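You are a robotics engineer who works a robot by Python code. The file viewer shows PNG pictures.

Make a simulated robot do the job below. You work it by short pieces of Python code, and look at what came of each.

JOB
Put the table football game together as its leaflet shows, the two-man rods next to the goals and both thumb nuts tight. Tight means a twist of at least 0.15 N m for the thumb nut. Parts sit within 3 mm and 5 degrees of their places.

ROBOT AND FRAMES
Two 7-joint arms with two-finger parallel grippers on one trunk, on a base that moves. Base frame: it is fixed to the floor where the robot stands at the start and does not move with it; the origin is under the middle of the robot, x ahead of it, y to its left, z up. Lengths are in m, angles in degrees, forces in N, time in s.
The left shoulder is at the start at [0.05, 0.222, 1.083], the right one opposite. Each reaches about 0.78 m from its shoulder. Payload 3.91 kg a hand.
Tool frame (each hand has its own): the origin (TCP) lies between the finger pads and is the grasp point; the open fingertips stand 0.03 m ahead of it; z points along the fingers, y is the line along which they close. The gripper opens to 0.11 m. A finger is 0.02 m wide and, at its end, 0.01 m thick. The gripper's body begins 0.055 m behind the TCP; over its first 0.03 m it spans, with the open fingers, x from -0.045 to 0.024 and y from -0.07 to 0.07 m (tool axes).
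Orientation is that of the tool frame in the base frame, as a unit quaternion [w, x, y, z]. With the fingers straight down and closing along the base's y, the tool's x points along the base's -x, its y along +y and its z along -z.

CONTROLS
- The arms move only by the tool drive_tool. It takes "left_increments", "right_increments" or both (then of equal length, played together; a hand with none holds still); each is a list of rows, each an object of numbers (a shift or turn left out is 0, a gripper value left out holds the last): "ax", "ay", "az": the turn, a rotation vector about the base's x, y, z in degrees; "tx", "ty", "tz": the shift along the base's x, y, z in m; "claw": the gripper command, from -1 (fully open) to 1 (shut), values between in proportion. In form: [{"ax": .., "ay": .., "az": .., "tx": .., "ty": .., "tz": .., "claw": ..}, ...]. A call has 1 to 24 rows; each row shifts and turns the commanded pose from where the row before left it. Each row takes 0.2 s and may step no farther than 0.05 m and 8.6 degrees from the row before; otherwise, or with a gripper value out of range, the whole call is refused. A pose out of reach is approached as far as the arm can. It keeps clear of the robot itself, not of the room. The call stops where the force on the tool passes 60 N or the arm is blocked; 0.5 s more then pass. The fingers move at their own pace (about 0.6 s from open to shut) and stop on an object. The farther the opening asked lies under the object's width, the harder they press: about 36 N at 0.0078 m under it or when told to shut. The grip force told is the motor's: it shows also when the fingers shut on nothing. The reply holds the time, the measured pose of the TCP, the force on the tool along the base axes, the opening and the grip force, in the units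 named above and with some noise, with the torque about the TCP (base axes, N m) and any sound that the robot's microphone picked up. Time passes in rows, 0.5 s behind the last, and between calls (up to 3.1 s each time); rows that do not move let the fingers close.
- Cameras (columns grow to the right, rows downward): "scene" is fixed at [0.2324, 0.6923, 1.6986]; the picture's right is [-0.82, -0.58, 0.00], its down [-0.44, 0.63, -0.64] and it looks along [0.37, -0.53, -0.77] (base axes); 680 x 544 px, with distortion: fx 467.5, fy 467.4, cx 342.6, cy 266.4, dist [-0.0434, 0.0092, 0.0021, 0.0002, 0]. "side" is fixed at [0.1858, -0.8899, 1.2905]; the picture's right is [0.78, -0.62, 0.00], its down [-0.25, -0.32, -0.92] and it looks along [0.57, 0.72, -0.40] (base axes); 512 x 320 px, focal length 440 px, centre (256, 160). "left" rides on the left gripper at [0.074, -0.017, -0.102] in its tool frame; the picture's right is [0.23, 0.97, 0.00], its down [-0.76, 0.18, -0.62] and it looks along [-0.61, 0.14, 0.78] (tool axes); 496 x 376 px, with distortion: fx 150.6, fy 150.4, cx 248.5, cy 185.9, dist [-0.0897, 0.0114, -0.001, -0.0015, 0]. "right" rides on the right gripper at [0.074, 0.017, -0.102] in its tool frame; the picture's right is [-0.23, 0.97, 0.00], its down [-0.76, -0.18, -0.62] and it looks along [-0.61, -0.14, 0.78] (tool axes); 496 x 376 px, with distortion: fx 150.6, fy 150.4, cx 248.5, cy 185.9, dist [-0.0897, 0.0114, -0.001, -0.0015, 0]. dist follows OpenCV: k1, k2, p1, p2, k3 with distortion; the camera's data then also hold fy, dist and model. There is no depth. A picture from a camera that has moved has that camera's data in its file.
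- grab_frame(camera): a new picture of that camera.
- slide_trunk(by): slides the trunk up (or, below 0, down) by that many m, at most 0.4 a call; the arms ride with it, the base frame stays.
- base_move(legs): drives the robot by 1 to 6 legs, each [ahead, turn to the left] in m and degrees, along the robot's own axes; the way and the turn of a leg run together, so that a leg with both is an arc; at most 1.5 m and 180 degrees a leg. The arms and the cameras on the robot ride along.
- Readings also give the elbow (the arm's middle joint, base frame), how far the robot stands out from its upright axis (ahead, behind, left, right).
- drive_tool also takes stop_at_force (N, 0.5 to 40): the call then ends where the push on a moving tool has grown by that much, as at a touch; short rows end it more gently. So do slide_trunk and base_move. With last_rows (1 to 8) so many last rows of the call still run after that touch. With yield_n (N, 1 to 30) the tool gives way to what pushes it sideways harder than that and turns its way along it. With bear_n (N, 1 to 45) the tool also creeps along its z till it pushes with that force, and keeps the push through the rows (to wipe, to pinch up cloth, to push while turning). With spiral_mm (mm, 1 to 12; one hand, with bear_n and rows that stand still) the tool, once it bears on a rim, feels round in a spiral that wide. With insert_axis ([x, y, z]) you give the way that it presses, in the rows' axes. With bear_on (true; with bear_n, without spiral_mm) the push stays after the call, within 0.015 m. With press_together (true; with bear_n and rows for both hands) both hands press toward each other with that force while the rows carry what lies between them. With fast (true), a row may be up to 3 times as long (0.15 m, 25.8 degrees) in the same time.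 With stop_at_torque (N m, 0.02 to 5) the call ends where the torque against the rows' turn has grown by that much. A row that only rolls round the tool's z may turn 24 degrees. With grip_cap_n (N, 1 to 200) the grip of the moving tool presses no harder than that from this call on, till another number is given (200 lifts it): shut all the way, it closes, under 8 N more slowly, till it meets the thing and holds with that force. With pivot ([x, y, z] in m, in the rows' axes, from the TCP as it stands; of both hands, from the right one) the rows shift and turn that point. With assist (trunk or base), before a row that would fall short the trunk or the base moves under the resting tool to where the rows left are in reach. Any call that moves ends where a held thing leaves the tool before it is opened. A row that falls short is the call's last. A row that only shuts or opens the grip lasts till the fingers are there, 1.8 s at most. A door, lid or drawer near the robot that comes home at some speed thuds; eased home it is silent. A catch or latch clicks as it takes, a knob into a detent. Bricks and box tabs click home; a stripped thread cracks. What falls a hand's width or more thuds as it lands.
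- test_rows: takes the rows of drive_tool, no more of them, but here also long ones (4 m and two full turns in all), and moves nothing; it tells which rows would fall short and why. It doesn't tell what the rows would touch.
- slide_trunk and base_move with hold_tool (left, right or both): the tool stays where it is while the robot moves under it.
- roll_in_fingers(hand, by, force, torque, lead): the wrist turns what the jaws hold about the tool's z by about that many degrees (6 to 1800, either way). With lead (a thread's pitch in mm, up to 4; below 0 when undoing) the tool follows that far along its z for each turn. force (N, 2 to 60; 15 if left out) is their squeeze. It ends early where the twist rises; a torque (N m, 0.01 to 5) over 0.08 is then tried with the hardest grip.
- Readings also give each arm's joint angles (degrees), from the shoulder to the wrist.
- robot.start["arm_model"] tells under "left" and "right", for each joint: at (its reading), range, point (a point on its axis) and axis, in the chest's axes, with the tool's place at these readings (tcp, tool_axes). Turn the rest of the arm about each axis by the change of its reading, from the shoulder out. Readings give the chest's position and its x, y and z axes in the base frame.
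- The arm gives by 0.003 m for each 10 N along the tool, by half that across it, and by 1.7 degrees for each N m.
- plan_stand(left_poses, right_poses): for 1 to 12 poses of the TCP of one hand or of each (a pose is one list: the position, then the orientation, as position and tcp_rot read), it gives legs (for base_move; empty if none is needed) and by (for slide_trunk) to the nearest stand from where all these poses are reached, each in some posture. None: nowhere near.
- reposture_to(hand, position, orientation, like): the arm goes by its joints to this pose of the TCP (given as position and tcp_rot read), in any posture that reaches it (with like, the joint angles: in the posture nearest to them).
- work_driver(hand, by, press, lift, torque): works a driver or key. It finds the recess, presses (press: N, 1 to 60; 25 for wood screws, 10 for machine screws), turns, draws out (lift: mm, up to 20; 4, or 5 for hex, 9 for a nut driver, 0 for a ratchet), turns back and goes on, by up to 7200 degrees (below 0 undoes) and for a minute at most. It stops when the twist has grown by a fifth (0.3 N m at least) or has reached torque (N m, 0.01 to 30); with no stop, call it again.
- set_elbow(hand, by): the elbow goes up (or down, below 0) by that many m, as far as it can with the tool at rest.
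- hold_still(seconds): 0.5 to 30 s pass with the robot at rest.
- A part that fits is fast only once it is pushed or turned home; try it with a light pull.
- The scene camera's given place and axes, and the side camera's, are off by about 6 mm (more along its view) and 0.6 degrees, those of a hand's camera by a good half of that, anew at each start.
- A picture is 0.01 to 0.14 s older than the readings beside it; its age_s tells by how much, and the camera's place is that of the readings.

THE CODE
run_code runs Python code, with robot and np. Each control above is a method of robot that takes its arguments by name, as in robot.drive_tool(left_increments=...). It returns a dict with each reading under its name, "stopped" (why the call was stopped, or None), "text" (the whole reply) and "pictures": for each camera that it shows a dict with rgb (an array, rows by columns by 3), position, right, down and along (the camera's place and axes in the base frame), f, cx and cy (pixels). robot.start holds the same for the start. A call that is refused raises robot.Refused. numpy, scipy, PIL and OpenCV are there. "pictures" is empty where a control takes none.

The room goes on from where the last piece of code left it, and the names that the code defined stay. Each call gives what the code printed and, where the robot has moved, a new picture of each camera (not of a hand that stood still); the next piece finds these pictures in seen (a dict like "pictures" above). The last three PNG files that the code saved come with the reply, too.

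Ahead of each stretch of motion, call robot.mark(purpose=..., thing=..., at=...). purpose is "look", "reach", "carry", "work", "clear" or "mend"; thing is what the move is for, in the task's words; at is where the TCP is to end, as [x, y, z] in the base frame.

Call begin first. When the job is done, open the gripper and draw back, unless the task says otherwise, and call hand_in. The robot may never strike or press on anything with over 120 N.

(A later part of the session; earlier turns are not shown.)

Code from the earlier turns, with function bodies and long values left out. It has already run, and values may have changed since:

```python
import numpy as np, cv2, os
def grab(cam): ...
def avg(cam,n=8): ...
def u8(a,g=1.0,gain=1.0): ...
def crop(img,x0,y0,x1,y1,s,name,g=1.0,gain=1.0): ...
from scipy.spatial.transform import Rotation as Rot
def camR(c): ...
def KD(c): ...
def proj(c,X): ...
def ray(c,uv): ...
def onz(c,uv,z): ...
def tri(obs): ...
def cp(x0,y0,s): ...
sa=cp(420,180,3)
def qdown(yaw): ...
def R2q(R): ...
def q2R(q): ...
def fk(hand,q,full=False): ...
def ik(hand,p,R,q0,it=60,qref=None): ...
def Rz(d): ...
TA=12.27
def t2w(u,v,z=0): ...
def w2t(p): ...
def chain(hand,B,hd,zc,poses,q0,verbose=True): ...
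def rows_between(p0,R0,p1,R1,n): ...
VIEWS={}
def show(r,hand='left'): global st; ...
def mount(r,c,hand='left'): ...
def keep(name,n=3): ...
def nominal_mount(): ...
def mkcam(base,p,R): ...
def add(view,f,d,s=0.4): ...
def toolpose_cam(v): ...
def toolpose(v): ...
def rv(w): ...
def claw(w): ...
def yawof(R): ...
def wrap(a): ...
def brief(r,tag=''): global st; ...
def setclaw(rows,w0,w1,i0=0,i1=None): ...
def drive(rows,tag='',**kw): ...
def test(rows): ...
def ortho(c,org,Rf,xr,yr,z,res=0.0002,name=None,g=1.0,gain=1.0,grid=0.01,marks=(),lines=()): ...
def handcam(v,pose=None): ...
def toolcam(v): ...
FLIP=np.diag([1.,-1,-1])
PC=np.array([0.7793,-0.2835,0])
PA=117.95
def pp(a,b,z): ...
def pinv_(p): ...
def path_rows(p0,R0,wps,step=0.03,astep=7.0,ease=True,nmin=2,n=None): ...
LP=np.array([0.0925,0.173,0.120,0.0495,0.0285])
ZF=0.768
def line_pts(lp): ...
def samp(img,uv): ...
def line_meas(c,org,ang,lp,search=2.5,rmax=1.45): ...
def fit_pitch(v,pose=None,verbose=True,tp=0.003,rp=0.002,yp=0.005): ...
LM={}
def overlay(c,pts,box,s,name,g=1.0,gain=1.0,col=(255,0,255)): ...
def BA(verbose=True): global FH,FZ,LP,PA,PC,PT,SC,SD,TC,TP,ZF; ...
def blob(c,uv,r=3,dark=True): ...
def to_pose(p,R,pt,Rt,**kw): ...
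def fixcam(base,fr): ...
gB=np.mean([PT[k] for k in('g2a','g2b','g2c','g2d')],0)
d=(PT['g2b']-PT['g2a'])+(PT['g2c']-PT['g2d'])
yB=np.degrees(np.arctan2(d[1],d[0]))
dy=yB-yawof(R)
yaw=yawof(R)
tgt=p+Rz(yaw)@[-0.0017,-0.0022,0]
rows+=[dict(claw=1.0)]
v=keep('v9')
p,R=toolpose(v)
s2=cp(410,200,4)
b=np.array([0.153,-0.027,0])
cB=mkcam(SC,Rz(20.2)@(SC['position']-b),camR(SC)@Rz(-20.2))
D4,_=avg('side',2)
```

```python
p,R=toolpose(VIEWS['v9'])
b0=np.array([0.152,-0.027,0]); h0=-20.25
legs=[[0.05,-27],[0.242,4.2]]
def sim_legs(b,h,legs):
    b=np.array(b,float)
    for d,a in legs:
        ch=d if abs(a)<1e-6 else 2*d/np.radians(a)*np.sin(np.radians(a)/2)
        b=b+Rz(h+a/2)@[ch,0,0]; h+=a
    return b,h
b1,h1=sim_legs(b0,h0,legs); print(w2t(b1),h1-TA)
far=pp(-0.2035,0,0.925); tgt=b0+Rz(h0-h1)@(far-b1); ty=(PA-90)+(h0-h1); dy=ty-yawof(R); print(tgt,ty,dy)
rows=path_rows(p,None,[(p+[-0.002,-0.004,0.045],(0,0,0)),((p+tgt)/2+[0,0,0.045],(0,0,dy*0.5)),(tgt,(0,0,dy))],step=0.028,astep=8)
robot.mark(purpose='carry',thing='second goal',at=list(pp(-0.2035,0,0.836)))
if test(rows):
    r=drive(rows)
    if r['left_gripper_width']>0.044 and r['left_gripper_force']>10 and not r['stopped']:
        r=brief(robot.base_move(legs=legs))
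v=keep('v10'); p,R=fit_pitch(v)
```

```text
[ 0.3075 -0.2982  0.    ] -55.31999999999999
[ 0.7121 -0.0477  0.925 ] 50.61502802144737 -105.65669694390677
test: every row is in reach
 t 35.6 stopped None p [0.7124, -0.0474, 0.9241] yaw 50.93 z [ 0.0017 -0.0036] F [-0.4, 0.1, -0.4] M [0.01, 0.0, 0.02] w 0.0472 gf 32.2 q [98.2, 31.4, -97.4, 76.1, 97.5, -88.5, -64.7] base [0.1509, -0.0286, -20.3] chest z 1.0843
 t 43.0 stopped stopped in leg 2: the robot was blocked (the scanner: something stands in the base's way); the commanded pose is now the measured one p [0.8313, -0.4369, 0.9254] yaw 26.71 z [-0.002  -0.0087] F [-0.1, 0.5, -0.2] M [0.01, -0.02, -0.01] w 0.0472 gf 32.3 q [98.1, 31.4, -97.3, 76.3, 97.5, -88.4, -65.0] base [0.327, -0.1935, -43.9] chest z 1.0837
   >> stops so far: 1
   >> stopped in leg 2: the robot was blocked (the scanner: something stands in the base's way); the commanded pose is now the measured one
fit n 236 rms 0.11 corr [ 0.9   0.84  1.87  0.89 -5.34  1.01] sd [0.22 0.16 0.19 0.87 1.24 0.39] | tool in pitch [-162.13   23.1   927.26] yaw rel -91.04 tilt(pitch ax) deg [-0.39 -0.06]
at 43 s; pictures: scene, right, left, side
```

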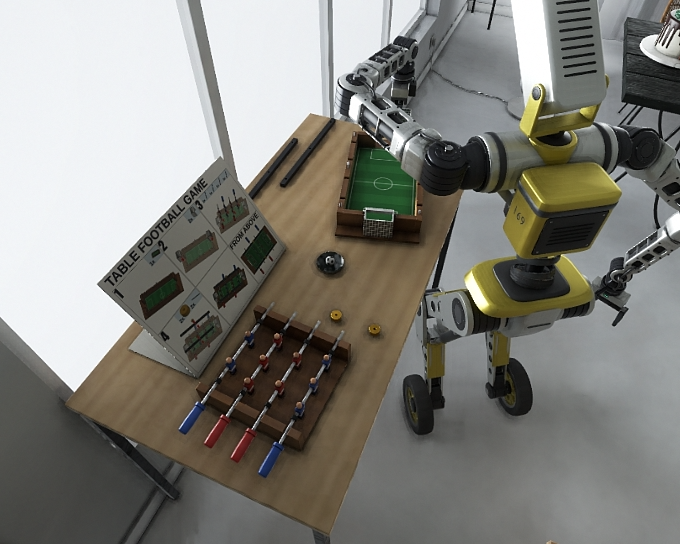

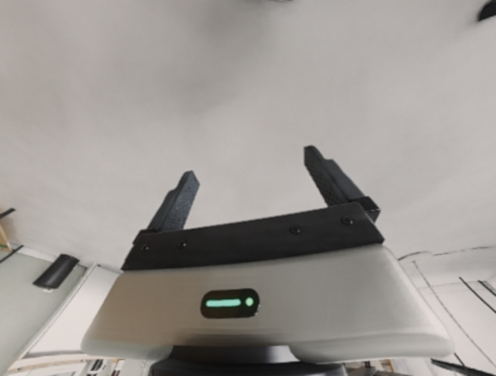

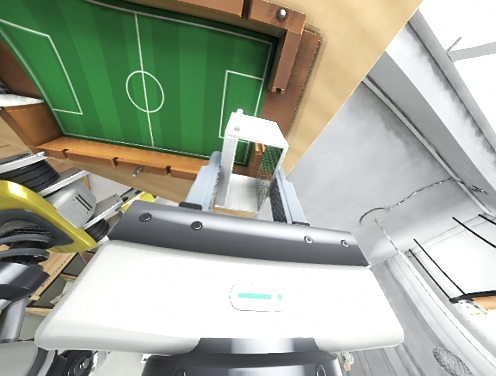

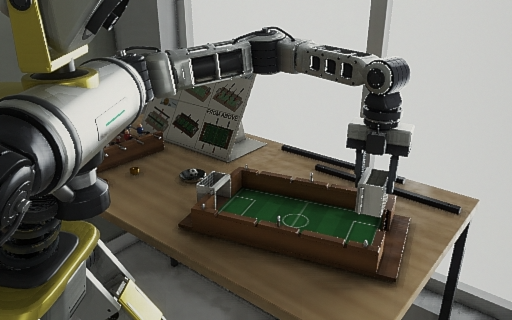

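```python
v=keep('v10',2); print(toolpose_cam(v)[1][:,2]); p,R=fit_pitch(v)
c=handcam(v,(p,R))
ortho(c,[PC[0],PC[1],0],Rz(PA),(-0.245,-0.12),(-0.125,-0.02),0.8166,0.0001,'a.png',1.0,grid=0.005)
ortho(c,[PC[0],PC[1],0],Rz(PA),(-0.245,0.2),(-0.125,0.125),ZF,0.0003,'b.png',1.0,grid=0.02)
ortho(toolcam(v),[0,0,0],FLIP,(-0.05,0.06),(-0.035,0.035),-0.004,0.0001,'c.png',2.5,grid=0.005)
```

```text
[-0.0006 -0.0049 -1.    ]
fit n 235 rms 0.11 corr [ 0.91  0.84  1.86  0.89 -5.31  1.03] sd [0.22 0.16 0.19 0.88 1.25 0.39] | tool in pitch [-162.13   23.09  927.25] yaw rel -91.03 tilt(pitch ax) deg [-0.39 -0.06]
at 43 s; pictures: a.png, b.png, c.png
```

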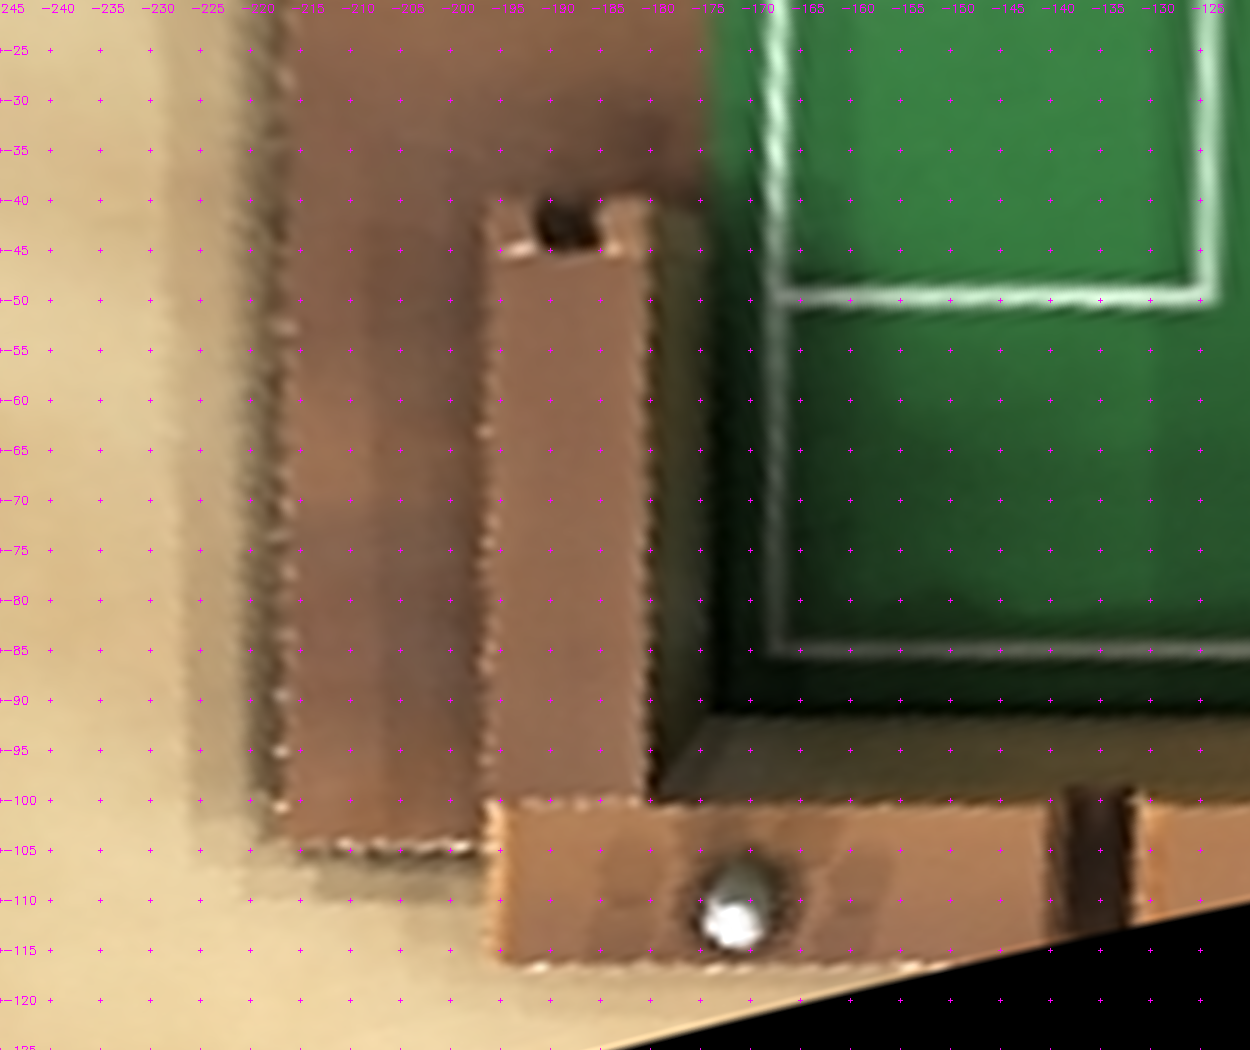

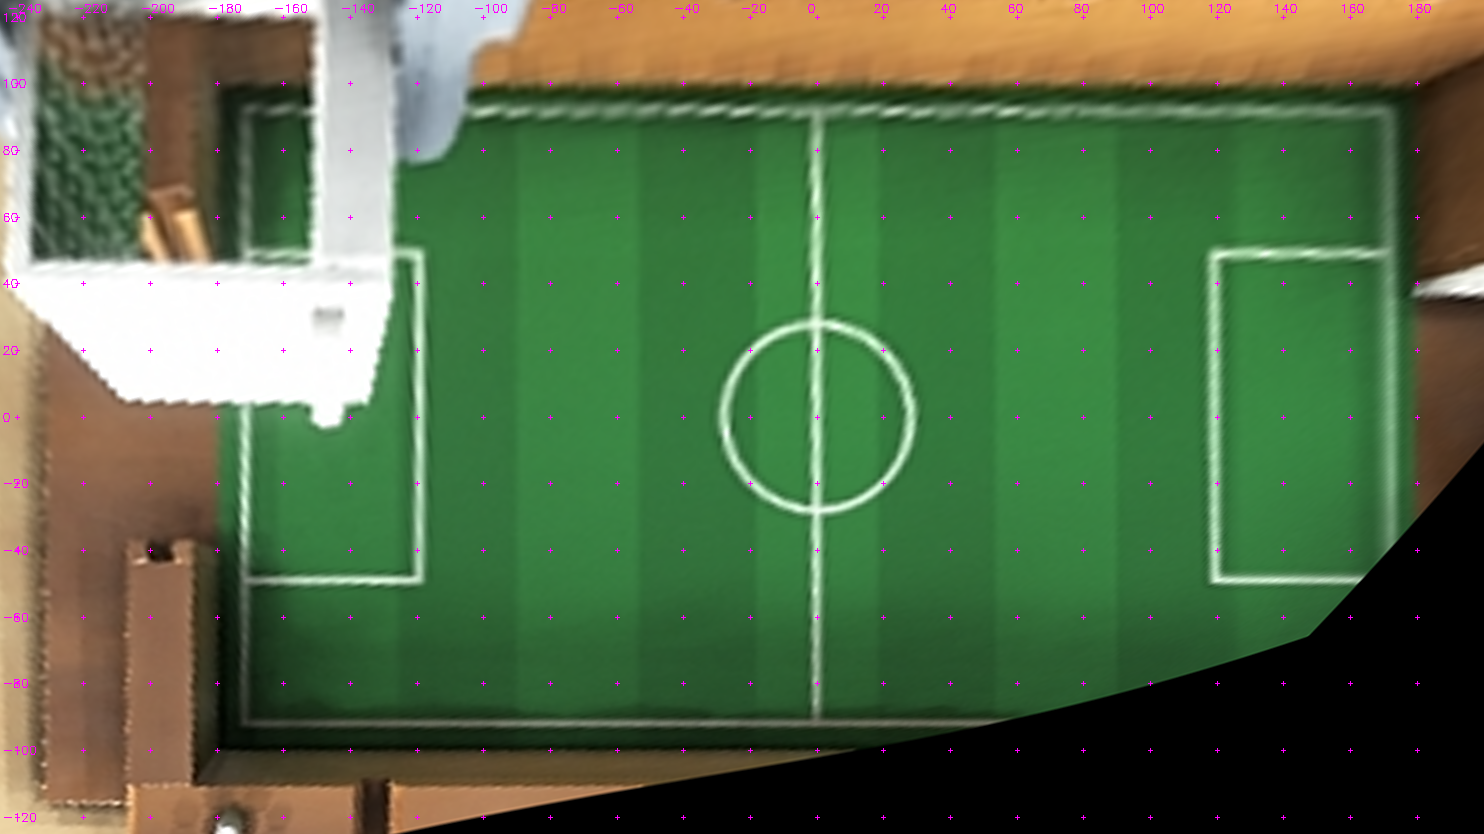

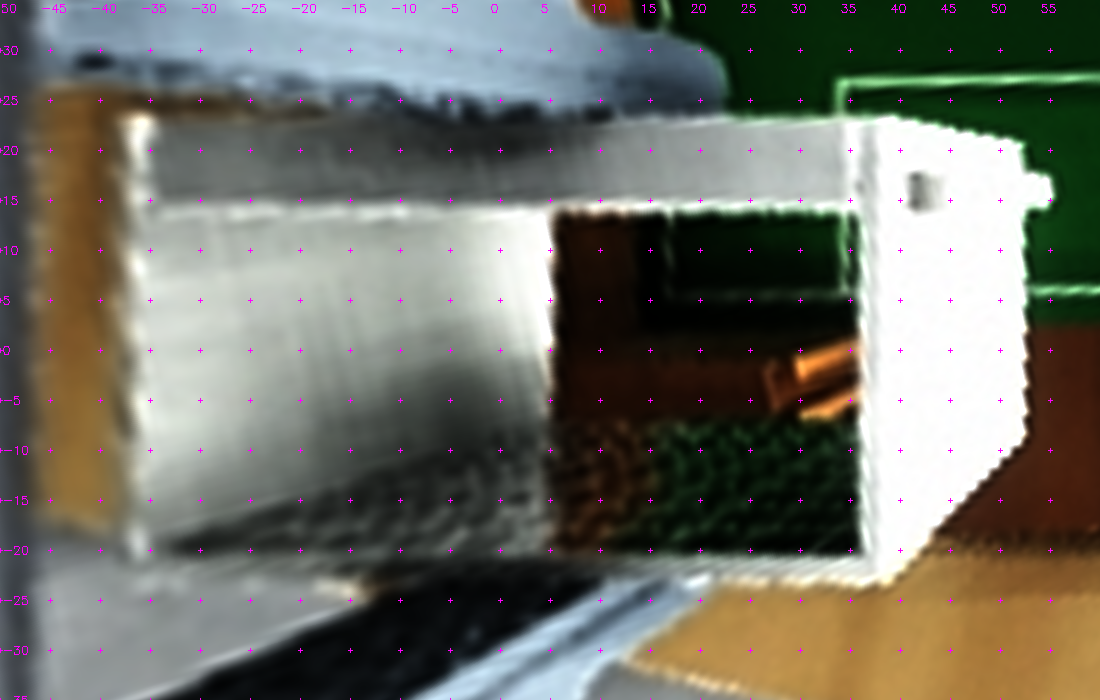

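```python
ZW=0.818
tgt=pp(-0.2036,0,0.888)
w=np.degrees(Rot.from_matrix(qdown(PA-90)@R.T).as_rotvec())
rows=path_rows(p,None,[(tgt*0.85+p*0.15+[0,0,0.012],w),(tgt,w)],step=0.014)
if test(rows): drive(rows)
v=keep('v11',2); p,R=fit_pitch(v)
def tip_in_pitch(p,R,d): return np.round(pinv_(p+R@np.array(d))*1000,2)
print('ribs',tip_in_pitch(p,R,(0.041,-0.0156,0.064)),tip_in_pitch(p,R,(-0.041,-0.0156,0.064)))
ortho(handcam(v,(p,R)),[PC[0],PC[1],0],Rz(PA),(-0.24,-0.16),(-0.075,-0.015),ZW,0.00007,'a.png',1.0,grid=0.005)
```

```text
test: every row is in reach
 t 44.7 stopped None p [0.8725, -0.4643, 0.8856] yaw 27.77 z [-0.0034 -0.0029] F [-0.1, 0.3, -1.0] M [0.02, 0.01, 0.02] w 0.0472 gf 32.1 q [92.4, 24.0, -97.1, 57.9, 95.4, -85.9, -74.7] base [0.327, -0.1935, -43.9] chest z 1.0837
   >> stops so far: 1
fit n 208 rms 0.11 corr [ 0.34  1.36  1.52  0.56 -4.63  0.46] sd [0.12 0.13 0.18 0.78 0.94 0.41] | tool in pitch [-204.39   -0.64  887.3 ] yaw rel -89.95 tilt(pitch ax) deg [-0.14  0.01]
ribs [-188.9   -41.62  823.25] [-188.97   40.38  823.26]
at 45 s; pictures: scene, left, side, a.png
```

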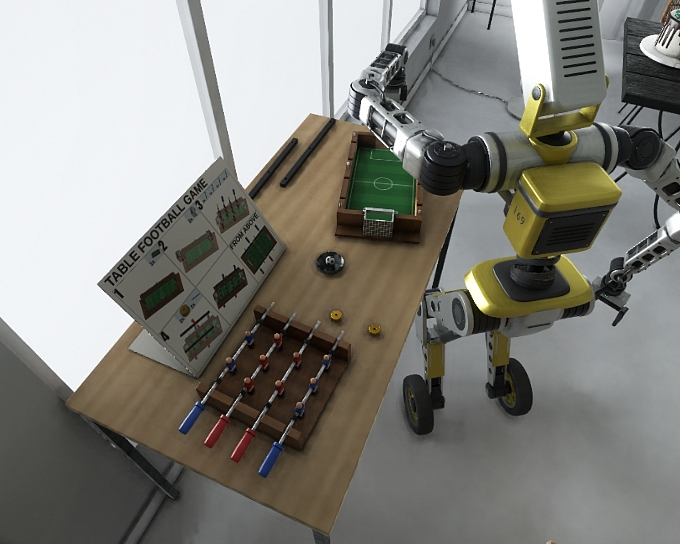

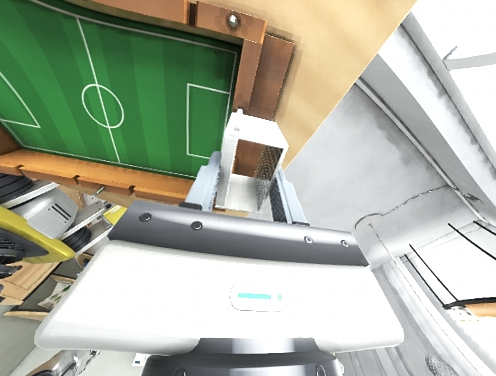

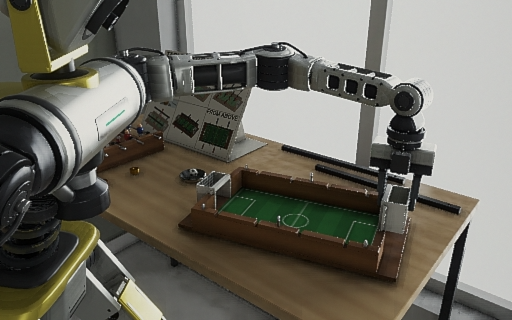

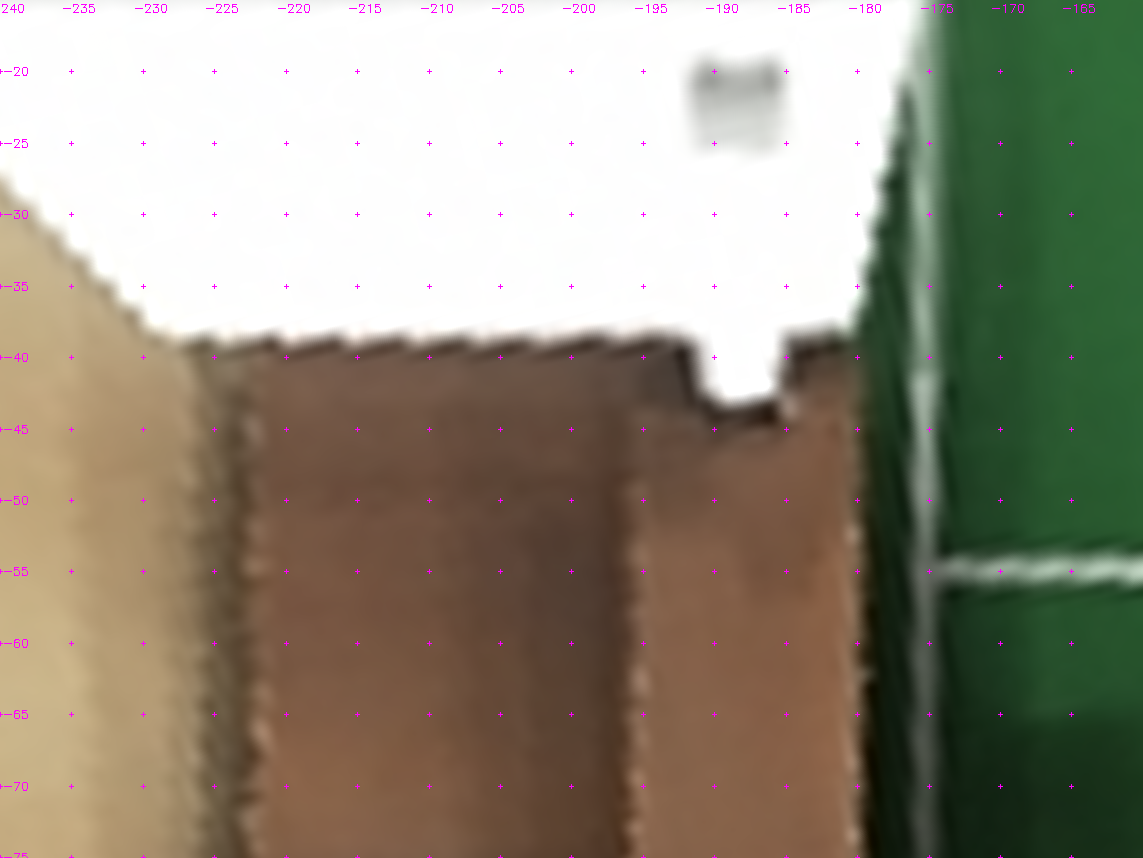

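```python
d=Rz(PA)@[0.0004,0.0007,0]
rows=[dict(tx=d[0],ty=d[1],tz=-0.002),dict(tz=-0.003),dict(tz=-0.003),dict(tz=-0.004)]+[dict(tz=-0.005)]*7+[dict(tz=-0.003)]*2+[dict(tz=-0.0015)]*5
r=drive(rows,stop_at_force=8)
v=keep('v12',2); p,R=fit_pitch(v)
ortho(handcam(v,(p,R)),[PC[0],PC[1],0],Rz(PA),(-0.24,-0.16),(-0.075,0.045),0.832,0.0001,'a.png',1.3,grid=0.005)
```

```text
t 46.0 stopped stopped in row 4 (left hand): the force on the tool changed by as much as was asked; the commanded pose now lies on the row's line, as far along as the tool got p [0.8696, -0.4642, 0.8864] yaw 27.77 z [-0.0053 -0.0034] F [0.3, 0.3, 0.8] M [0.0, 0.06, 0.03] w 0.0472 gf 31.9 q [92.2, 24.0, -96.8, 58.1, 95.2, -86.0, -74.5] base [0.327, -0.1935, -43.9] chest z 1.0837
   >> stops so far: 1
   >> stopped in row 4 (left hand): the force on the tool changed by as much as was asked; the commanded pose now lies on the row's line, as far along as the tool got
fit n 208 rms 0.11 corr [ 1.28  1.32  1.2   0.06 -4.21  0.44] sd [0.12 0.13 0.18 0.77 0.94 0.4 ] | tool in pitch [-204.09    0.83  886.99] yaw rel -89.99 tilt(pitch ax) deg [-0.06  0.12]
at 46 s; pictures: scene, side, a.png
```

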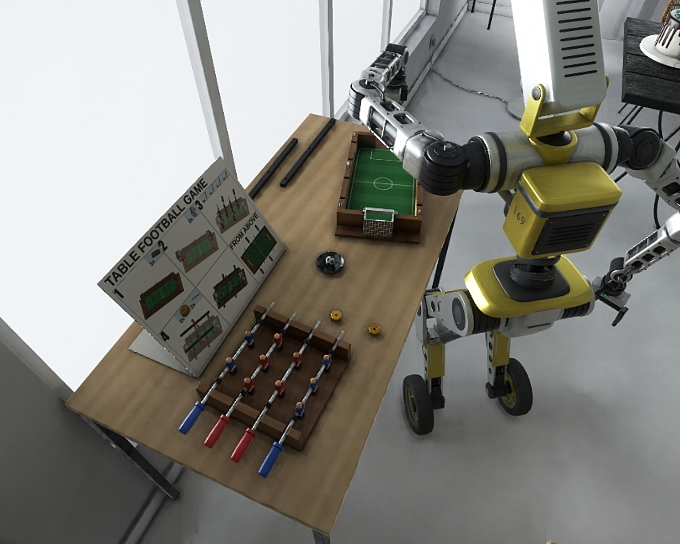

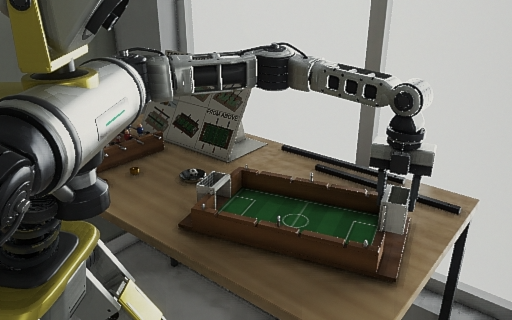

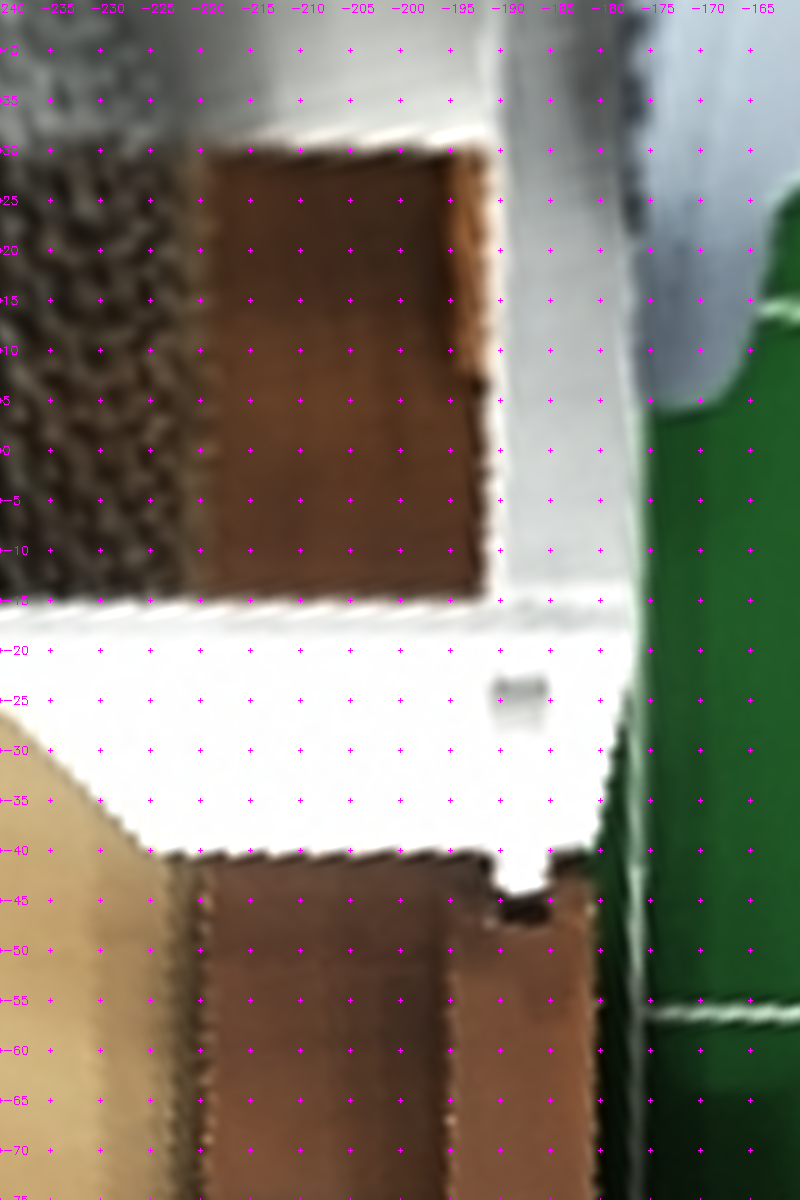

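```python
d=Rz(PA)@[0.0001,-0.0009,0]
rows=[dict(tx=d[0],ty=d[1],tz=-0.001),dict(tz=-0.002),dict(tz=-0.002),dict(tz=-0.003),dict(tz=-0.004)]+[dict(tz=-0.005)]*7+[dict(tz=-0.003)]*2+[dict(tz=-0.0015)]*5
r=drive(rows,stop_at_force=7)
v=keep('v13',2); p,R=fit_pitch(v)
ortho(handcam(v,(p,R)),[PC[0],PC[1],0],Rz(PA),(-0.24,-0.16),(-0.075,0.045),0.832,0.0001,'a.png',1.3,grid=0.005)
```

```text
t 47.2 stopped stopped in row 4 (left hand): the force on the tool changed by as much as was asked; the commanded pose now lies on the row's line, as far along as the tool got p [0.8697, -0.4641, 0.8864] yaw 27.77 z [-0.0053 -0.0034] F [-0.8, -0.3, 1.0] M [0.0, 0.04, -0.03] w 0.0472 gf 32.3 q [92.1, 24.0, -96.5, 58.1, 95.0, -86.1, -74.5] base [0.327, -0.1935, -43.9] chest z 1.0836
   >> stops so far: 1
   >> stopped in row 4 (left hand): the force on the tool changed by as much as was asked; the commanded pose now lies on the row's line, as far along as the tool got
fit n 208 rms 0.11 corr [ 1.31  1.35  1.2   0.27 -4.    0.92] sd [0.12 0.13 0.18 0.77 0.94 0.41] | tool in pitch [-204.04    0.69  886.99] yaw rel -89.95 tilt(pitch ax) deg [-0.05  0.12]
at 47 s; pictures: scene, side, a.png
```

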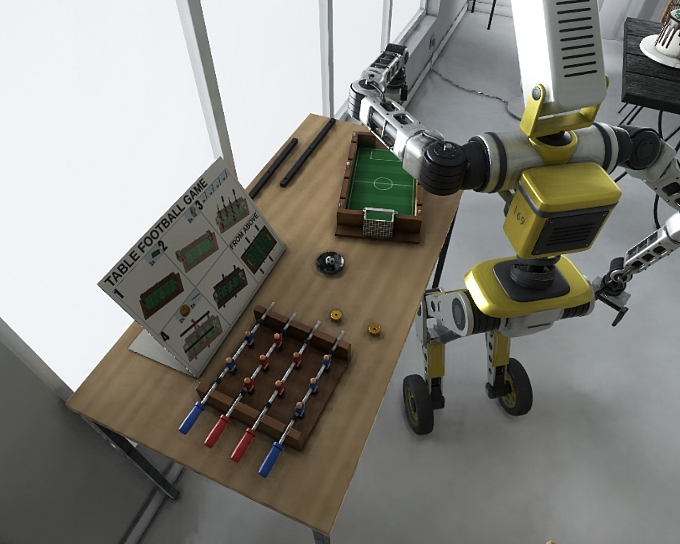

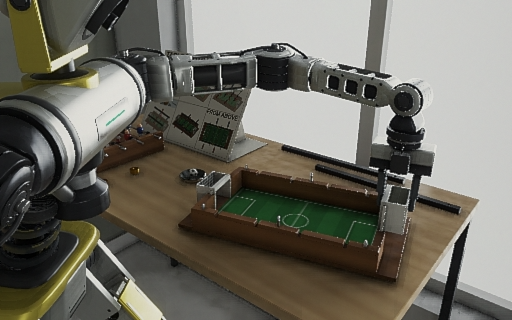

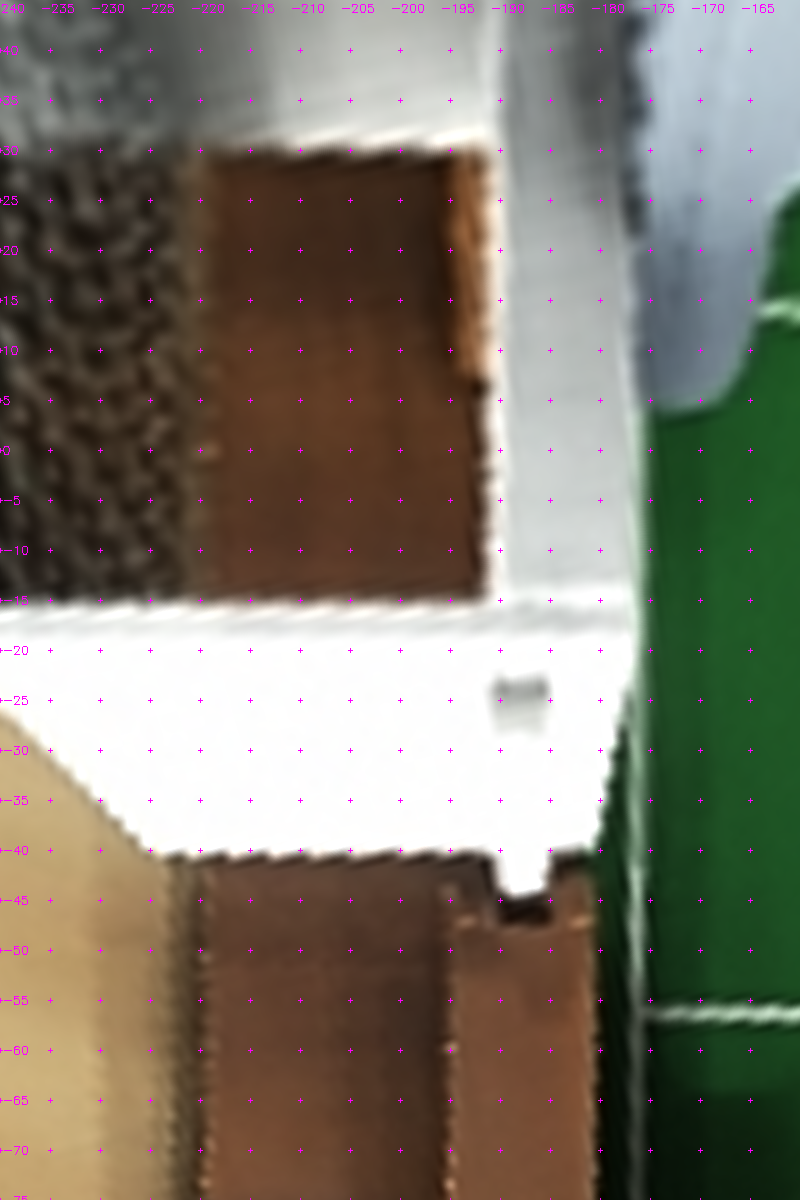

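```python
robot.mark(purpose='work',thing='second goal (feel it into its grooves)',at=list(pp(-0.2036,0,0.837)))
r=drive([dict(tz=0.0)]*6,bear_n=7,spiral_mm=2)
v=keep('v14',2); p,R=fit_pitch(v)
ortho(handcam(v,(p,R)),[PC[0],PC[1],0],Rz(PA),(-0.24,-0.16),(-0.075,0.045),0.833,0.0001,'a.png',1.3,grid=0.005)
```

```text
t 54.2 stopped stopped in row 6 (left hand): it sank and bears again, or is held from two sides; the commanded pose is now the measured one p [0.8735, -0.4621, 0.8369] yaw 27.77 z [ 0.001  -0.0039] F [-0.7, -0.2, -0.3] M [-0.01, -0.05, -0.02] w 0.0472 gf 32.2 q [86.9, 23.8, -96.5, 57.2, 91.8, -81.7, -75.0] base [0.327, -0.1935, -43.9] chest z 1.0836
   >> the left tool went since the first touch: [0.0017, 0.0011, -0.0474]
   >> stops so far: 1
   >> stopped in row 6 (left hand): it sank and bears again, or is held from two sides; the commanded pose is now the measured one
fit n 171 rms 0.16 corr [ 0.6   0.87  2.12  2.11 -3.74 -0.12] sd [0.08 0.1  0.2  0.92 1.03 0.51] | tool in pitch [-203.81   -1.95  838.91] yaw rel -90.07 tilt(pitch ax) deg [-0.29 -0.18]
at 54 s; pictures: scene, left, side, a.png
```

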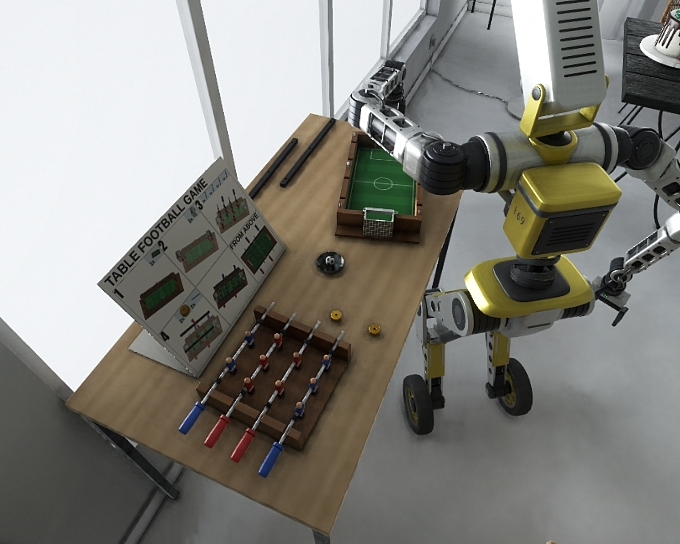

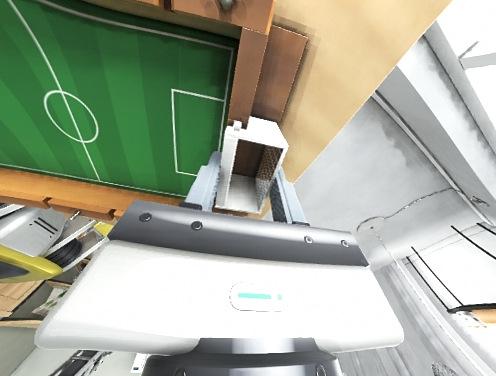

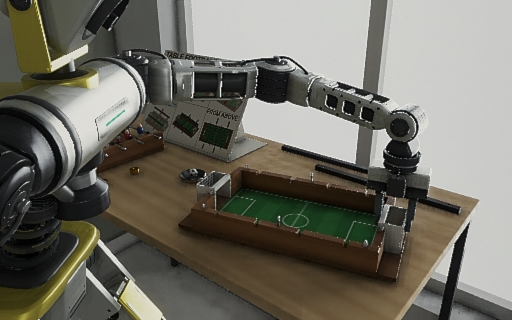

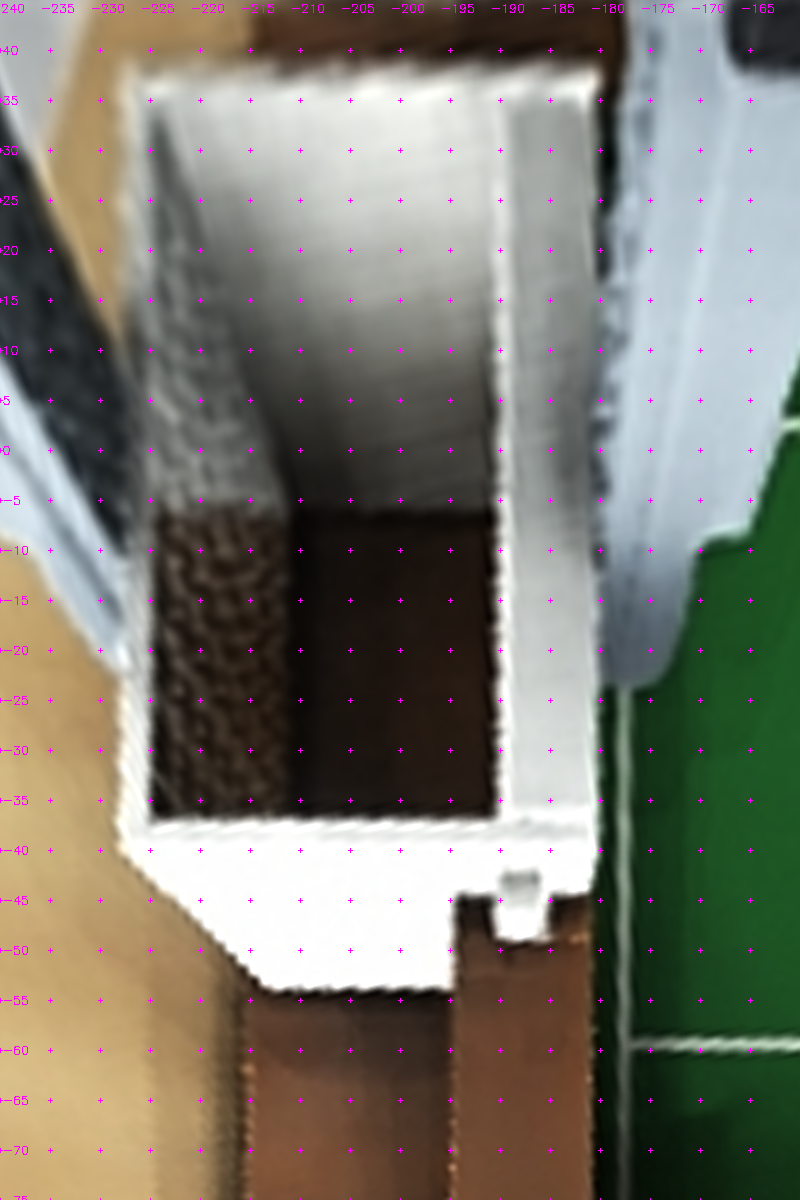

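```python
org=np.array([PC[0],PC[1],ZF])
for k in ('v7','v10','v11','v14'):
    LM[k]=line_meas(handcam(VIEWS[k],VIEWS[k]['pose']),org,PA,LP,1.2)
crop(VIEWS['v8']['rgb'],190,0,440,170,6,'a.png',0.9)
crop(VIEWS['v9']['rgb'],290,0,496,180,7,'b.png',0.9)
CAMS=BA()
```

```text
scene [ 2.4597  4.095  -4.8326 -2.9317 -1.562   1.1909] side [ 0.1663  4.4078 -6.3928  1.5701 -0.4317 -2.0677]
mount [ 1.4989  1.4777  1.9321 -1.9977  3.4973  1.0961] +- [0.3988 0.3764 1.2864 0.8434 1.2442 1.3902] fing [ 0.0093  0.0294  0.023  -0.0633  0.0246  0.0449  0.      0.0431]
pitch [ 0.7765 -0.2829  0.    ] 0.770275233695458 117.76674529019567 [0.092  0.1718 0.1194 0.0491 0.0279] +- [0.4577 0.5158 1.3793 1.3674 0.1264 0.2351 0.1637 0.0931 0.0619]
v0 [-0.1 -0.  -0.2 -0.1  0.1  0.2] [0.3411 0.2159 1.0642]
v1 [-0.   0.8  0.2  0.2 -0.2  0.9] [0.3579 0.2377 0.9996]
v10 [ 0.3  0.   0.7 -0.3 -2.5  0.7] [ 0.8318 -0.4372  0.9261]
v11 [-0.3  0.4  0.3 -0.6 -1.9  0.2] [ 0.8725 -0.4636  0.8861]
v14 [-0.   0.   0.9  0.7 -0.8 -0.2] [ 0.8734 -0.4624  0.8377]
v2 [-0.1 -0.4 -1.  -0.5 -0.  -0.2] [0.569  0.0733 0.9993]
v3 [-0.8  0.  -0.2  0.2  0.4  0.1] [0.5724 0.077  0.8727]
v4 [-0.7 -0.4 -0.2 -0.1  0.1  0.2] [0.5719 0.0774 0.8295]
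v5 [ 0.8 -0.8 -0.4 -0.6  1.  -1.2] [ 0.6818 -0.1013  0.9018]
v7 [ 1.2  0.1  0.1 -0.3  2.2 -1.5] [ 0.682  -0.1025  0.8642]
scene 0.26/0.87 b4a; side 0.23/0.86 g1a; v0 0.49/0.94 t3; v1 0.17/0.50 b2b; v2 0.30/1.04 g2b; v3 0.13/0.41 t1; v4 0.04/0.08 nut1; v5 0.21/0.37 nut1; L_v5 0.09/0.28 ; L_scene 0.15/0.48 ; L_side 0.22/1.66 ; L_v7 0.09/0.30 ; L_v10 0.10/0.31 ; L_v11 0.09/0.25 ; L_v14 0.10/0.24 ; fing 0.36/0.75 ; scr 0.13/0.18
at 54 s; pictures: a.png, b.png
```

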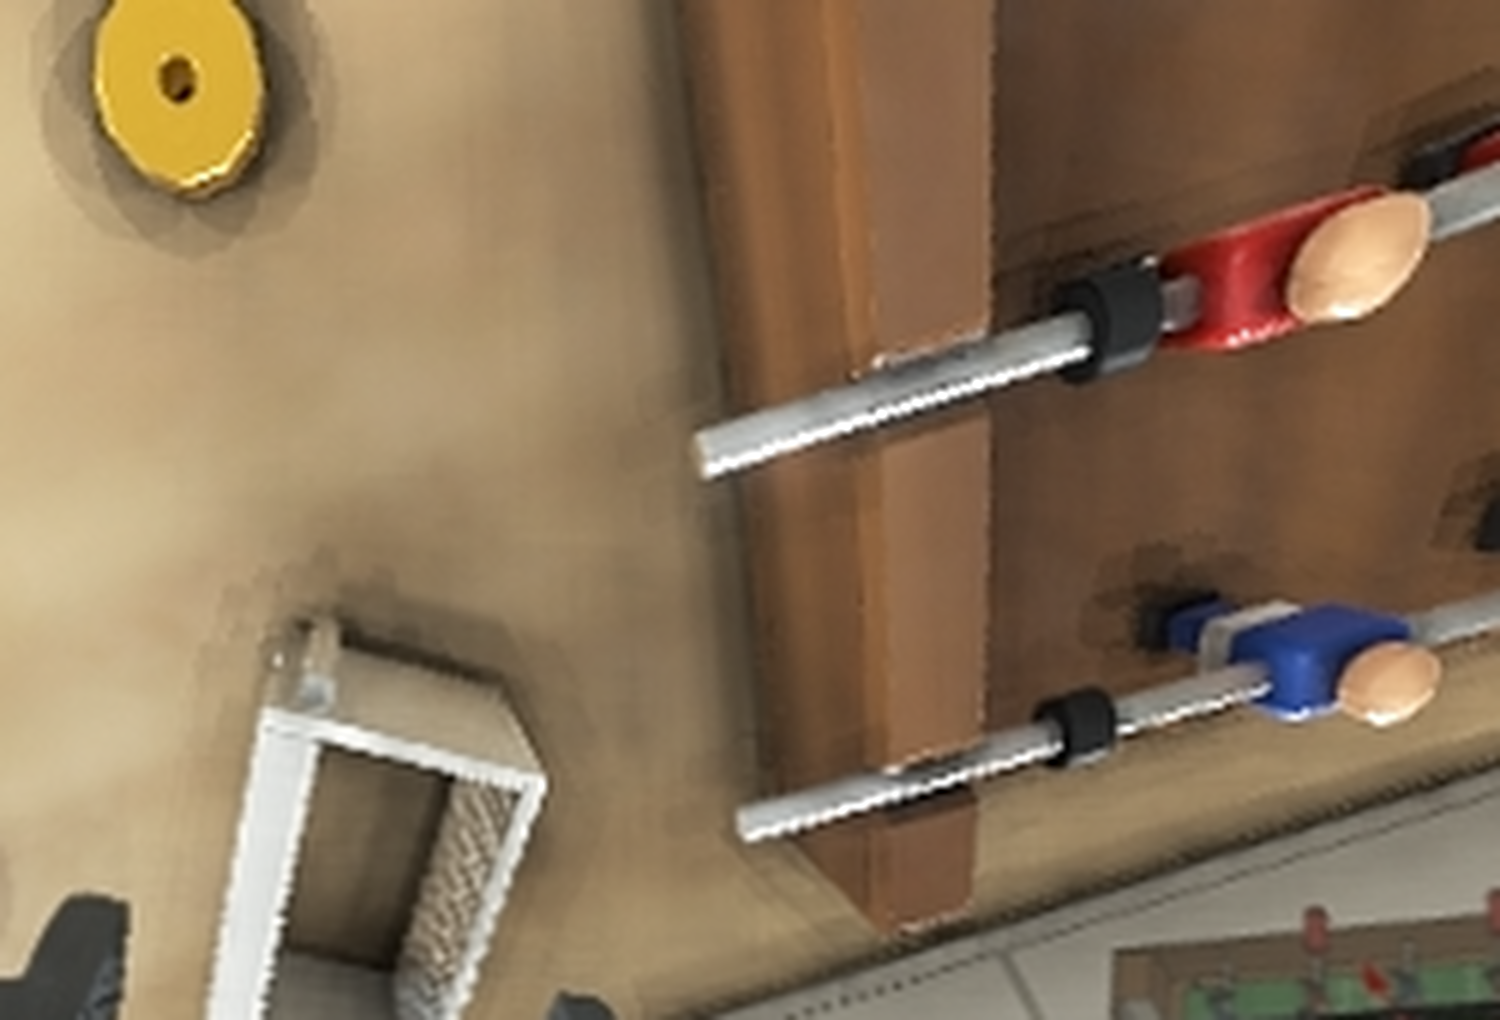

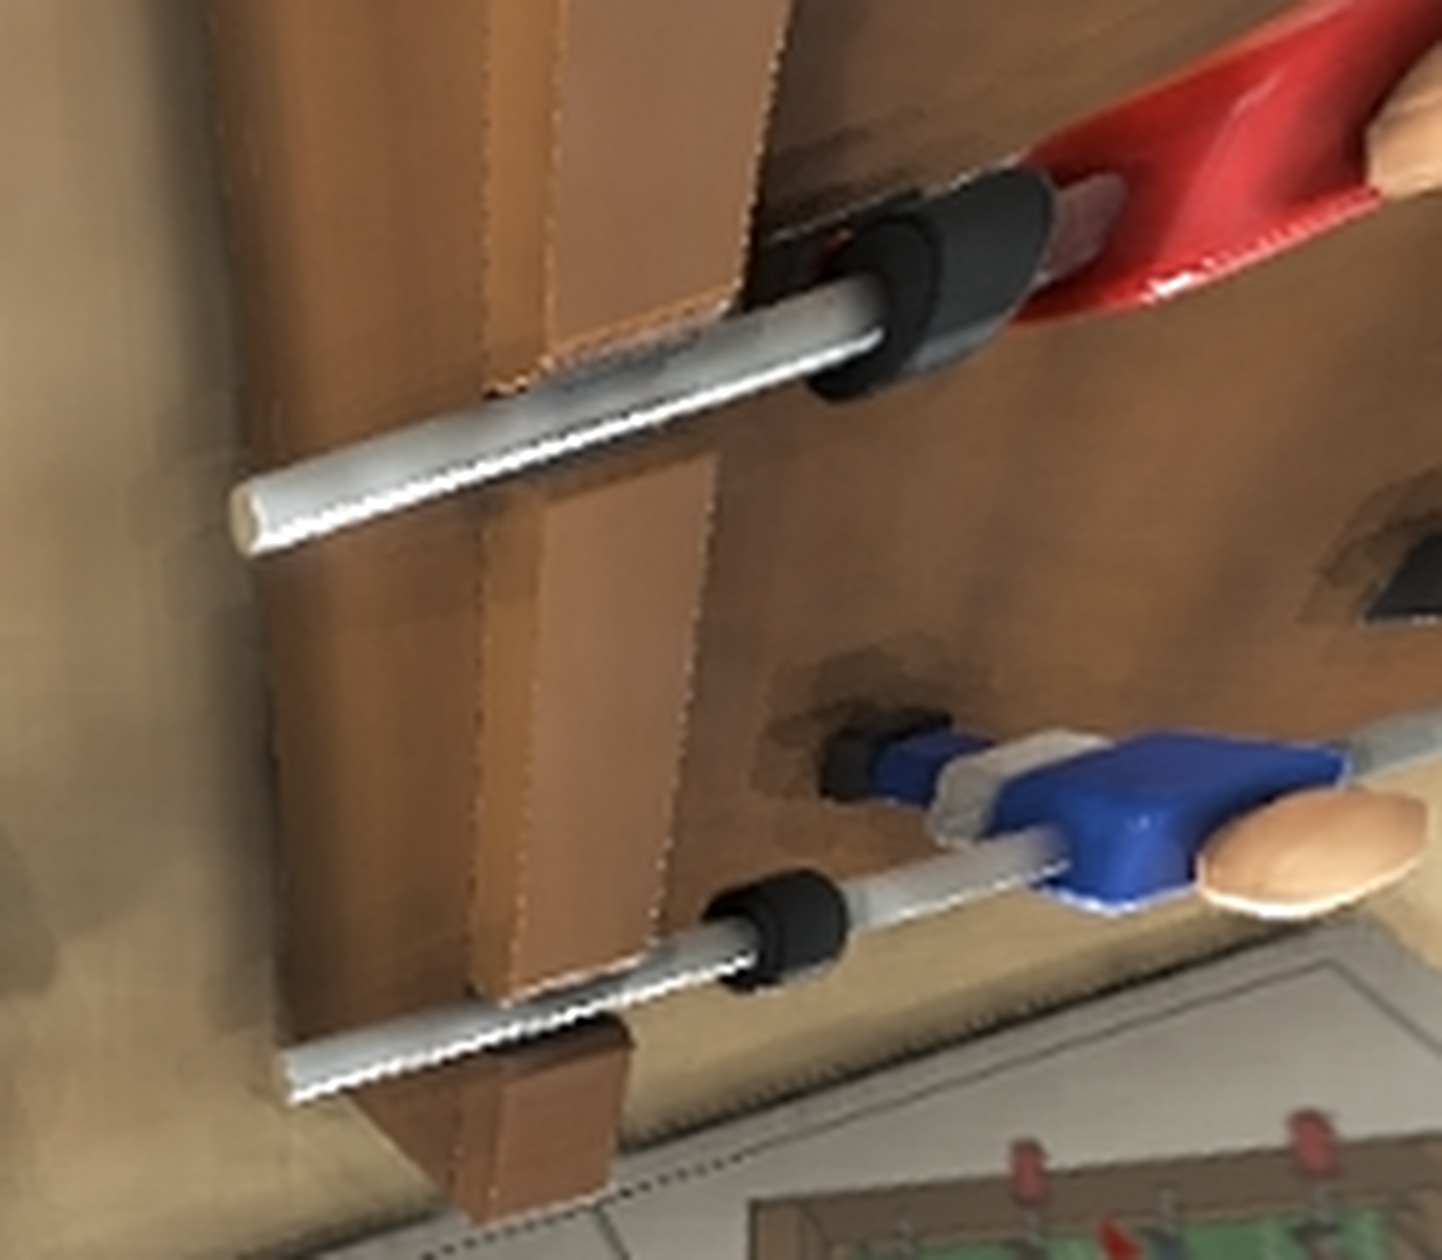

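```python
add('v8',cp(190,0,6),dict(nut2=(178,78),t2=(702,455),t1=(742,823),b2a=(1112,320),b1a=(1078,728),h1a=(1389,683),h2a=(1360,257)),0.6)
add('v9',cp(290,0,7),dict(t2=(245,518),t1=(283,1077),b1a=(778,930)),0.6)
CAMS=BA(False)
RODS={}
for i in '1234':
    pts=[PT[k] for k in PT if k[0] in 'hbt' and len(k)>1 and k[1]==i]
    a,b=PT['b%sa'%i],PT['b%sb'%i] if 'b%sb'%i in PT else None
    hs=[PT[k] for k in sorted(PT) if k.startswith('h'+i)]
    P_=np.array(pts)[:,:2]; u,s,vt=np.linalg.svd(P_-P_.mean(0)); d=vt[0]*np.sign(vt[0][1])
    c=np.mean(hs,0); c[:2]=P_.mean(0)+d*((c[:2]-P_.mean(0))@d); c[2]=a[2]
    RODS[i]=(c,np.degrees(np.arctan2(d[1],d[0]))); print(i,c,RODS[i][1],w2t(c),[round(float((x[:2]-c[:2])@d),4) for x in pts])
print(PC,PA,ZF,PT['wallFL'],PT['nut1'],PT['rail1mid'])
bw=np.array([0.327,-0.1935,0]); hw=-43.9
pcur,Rcur=TP['v14']
def emu(h_table,seq):
    dh=(h_table+TA)-hw; rows=[]; p=pcur.copy(); y=yawof(Rcur)
    for (q,yy) in seq:
        q2=bw+Rz(-dh)@(np.array(q)-bw) if yy is not None else np.array(q); y2=yy-dh if yy is not None else y
        rows.append(dict(tx=q2[0]-p[0],ty=q2[1]-p[1],tz=q2[2]-p[2],az=y2-y)); p=q2; y=y2
    return robot.test_rows(left_increments=rows)['text']
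up=lambda q,z: np.array([q[0],q[1],z])
mid=t2w(0.72,-0.12,0.93)
for h in (-36,-30):
    print(h,emu(h,[(up(pcur,0.92),None),(mid,70),(up(RODS['1'][0],0.9),100),(up(RODS['1'][0],0.83),100),(up(RODS['1'][0],0.9),100),(mid,70),(pp(-0.135,-0.008,0.9),27.8),(pp(-0.135,-0.008,0.83),27.8)]))
for h in (-30,-20,-12):
    print(h,emu(h,[(up(pcur,0.92),None),(mid,70),(up(RODS['4'][0],0.9)+[0,0.03,0],100),(up(RODS['4'][0],0.83)+[0,0.03,0],100),(up(RODS['4'][0],0.9),100),(mid,70),(pp(0.045,-0.028,0.9),27.8),(pp(0.045,-0.028,0.83),27.8)]))
```

```text
1 [0.7107 0.4083 0.8129] 98.8882677436931 [0.7812 0.2479 0.8129] [-0.0799, -0.036, 0.036, -0.1394]
2 [0.6511 0.3984 0.8128] 99.53401190455838 [0.7209 0.251  0.8128] [-0.0791, 0.0797, -0.0579, -0.0001, 0.0579, -0.1395]
3 [0.5921 0.3885 0.8129] 99.49611267658587 [0.6611 0.2538 0.8129] [-0.0798, 0.08, -0.0359, 0.0359, -0.1396]
4 [0.5329 0.3787 0.813 ] 99.48280793869006 [0.6012 0.2568 0.813 ] [-0.0788, 0.0798, -0.0578, 0.0003, 0.0575, -0.1398]
[ 0.7766 -0.2828  0.    ] 117.75768330082282 0.7703251532229607 [ 0.7892 -0.0574  0.8157] [0.5155 0.1731 0.7727] [ 1.0683 -0.2939  0.7727]
-36 every row is in reach
-30 every row is in reach
-30 every row is in reach
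-20 every row is in reach
-12 every row is in reach
at 54 s; pictures: scene, side
```

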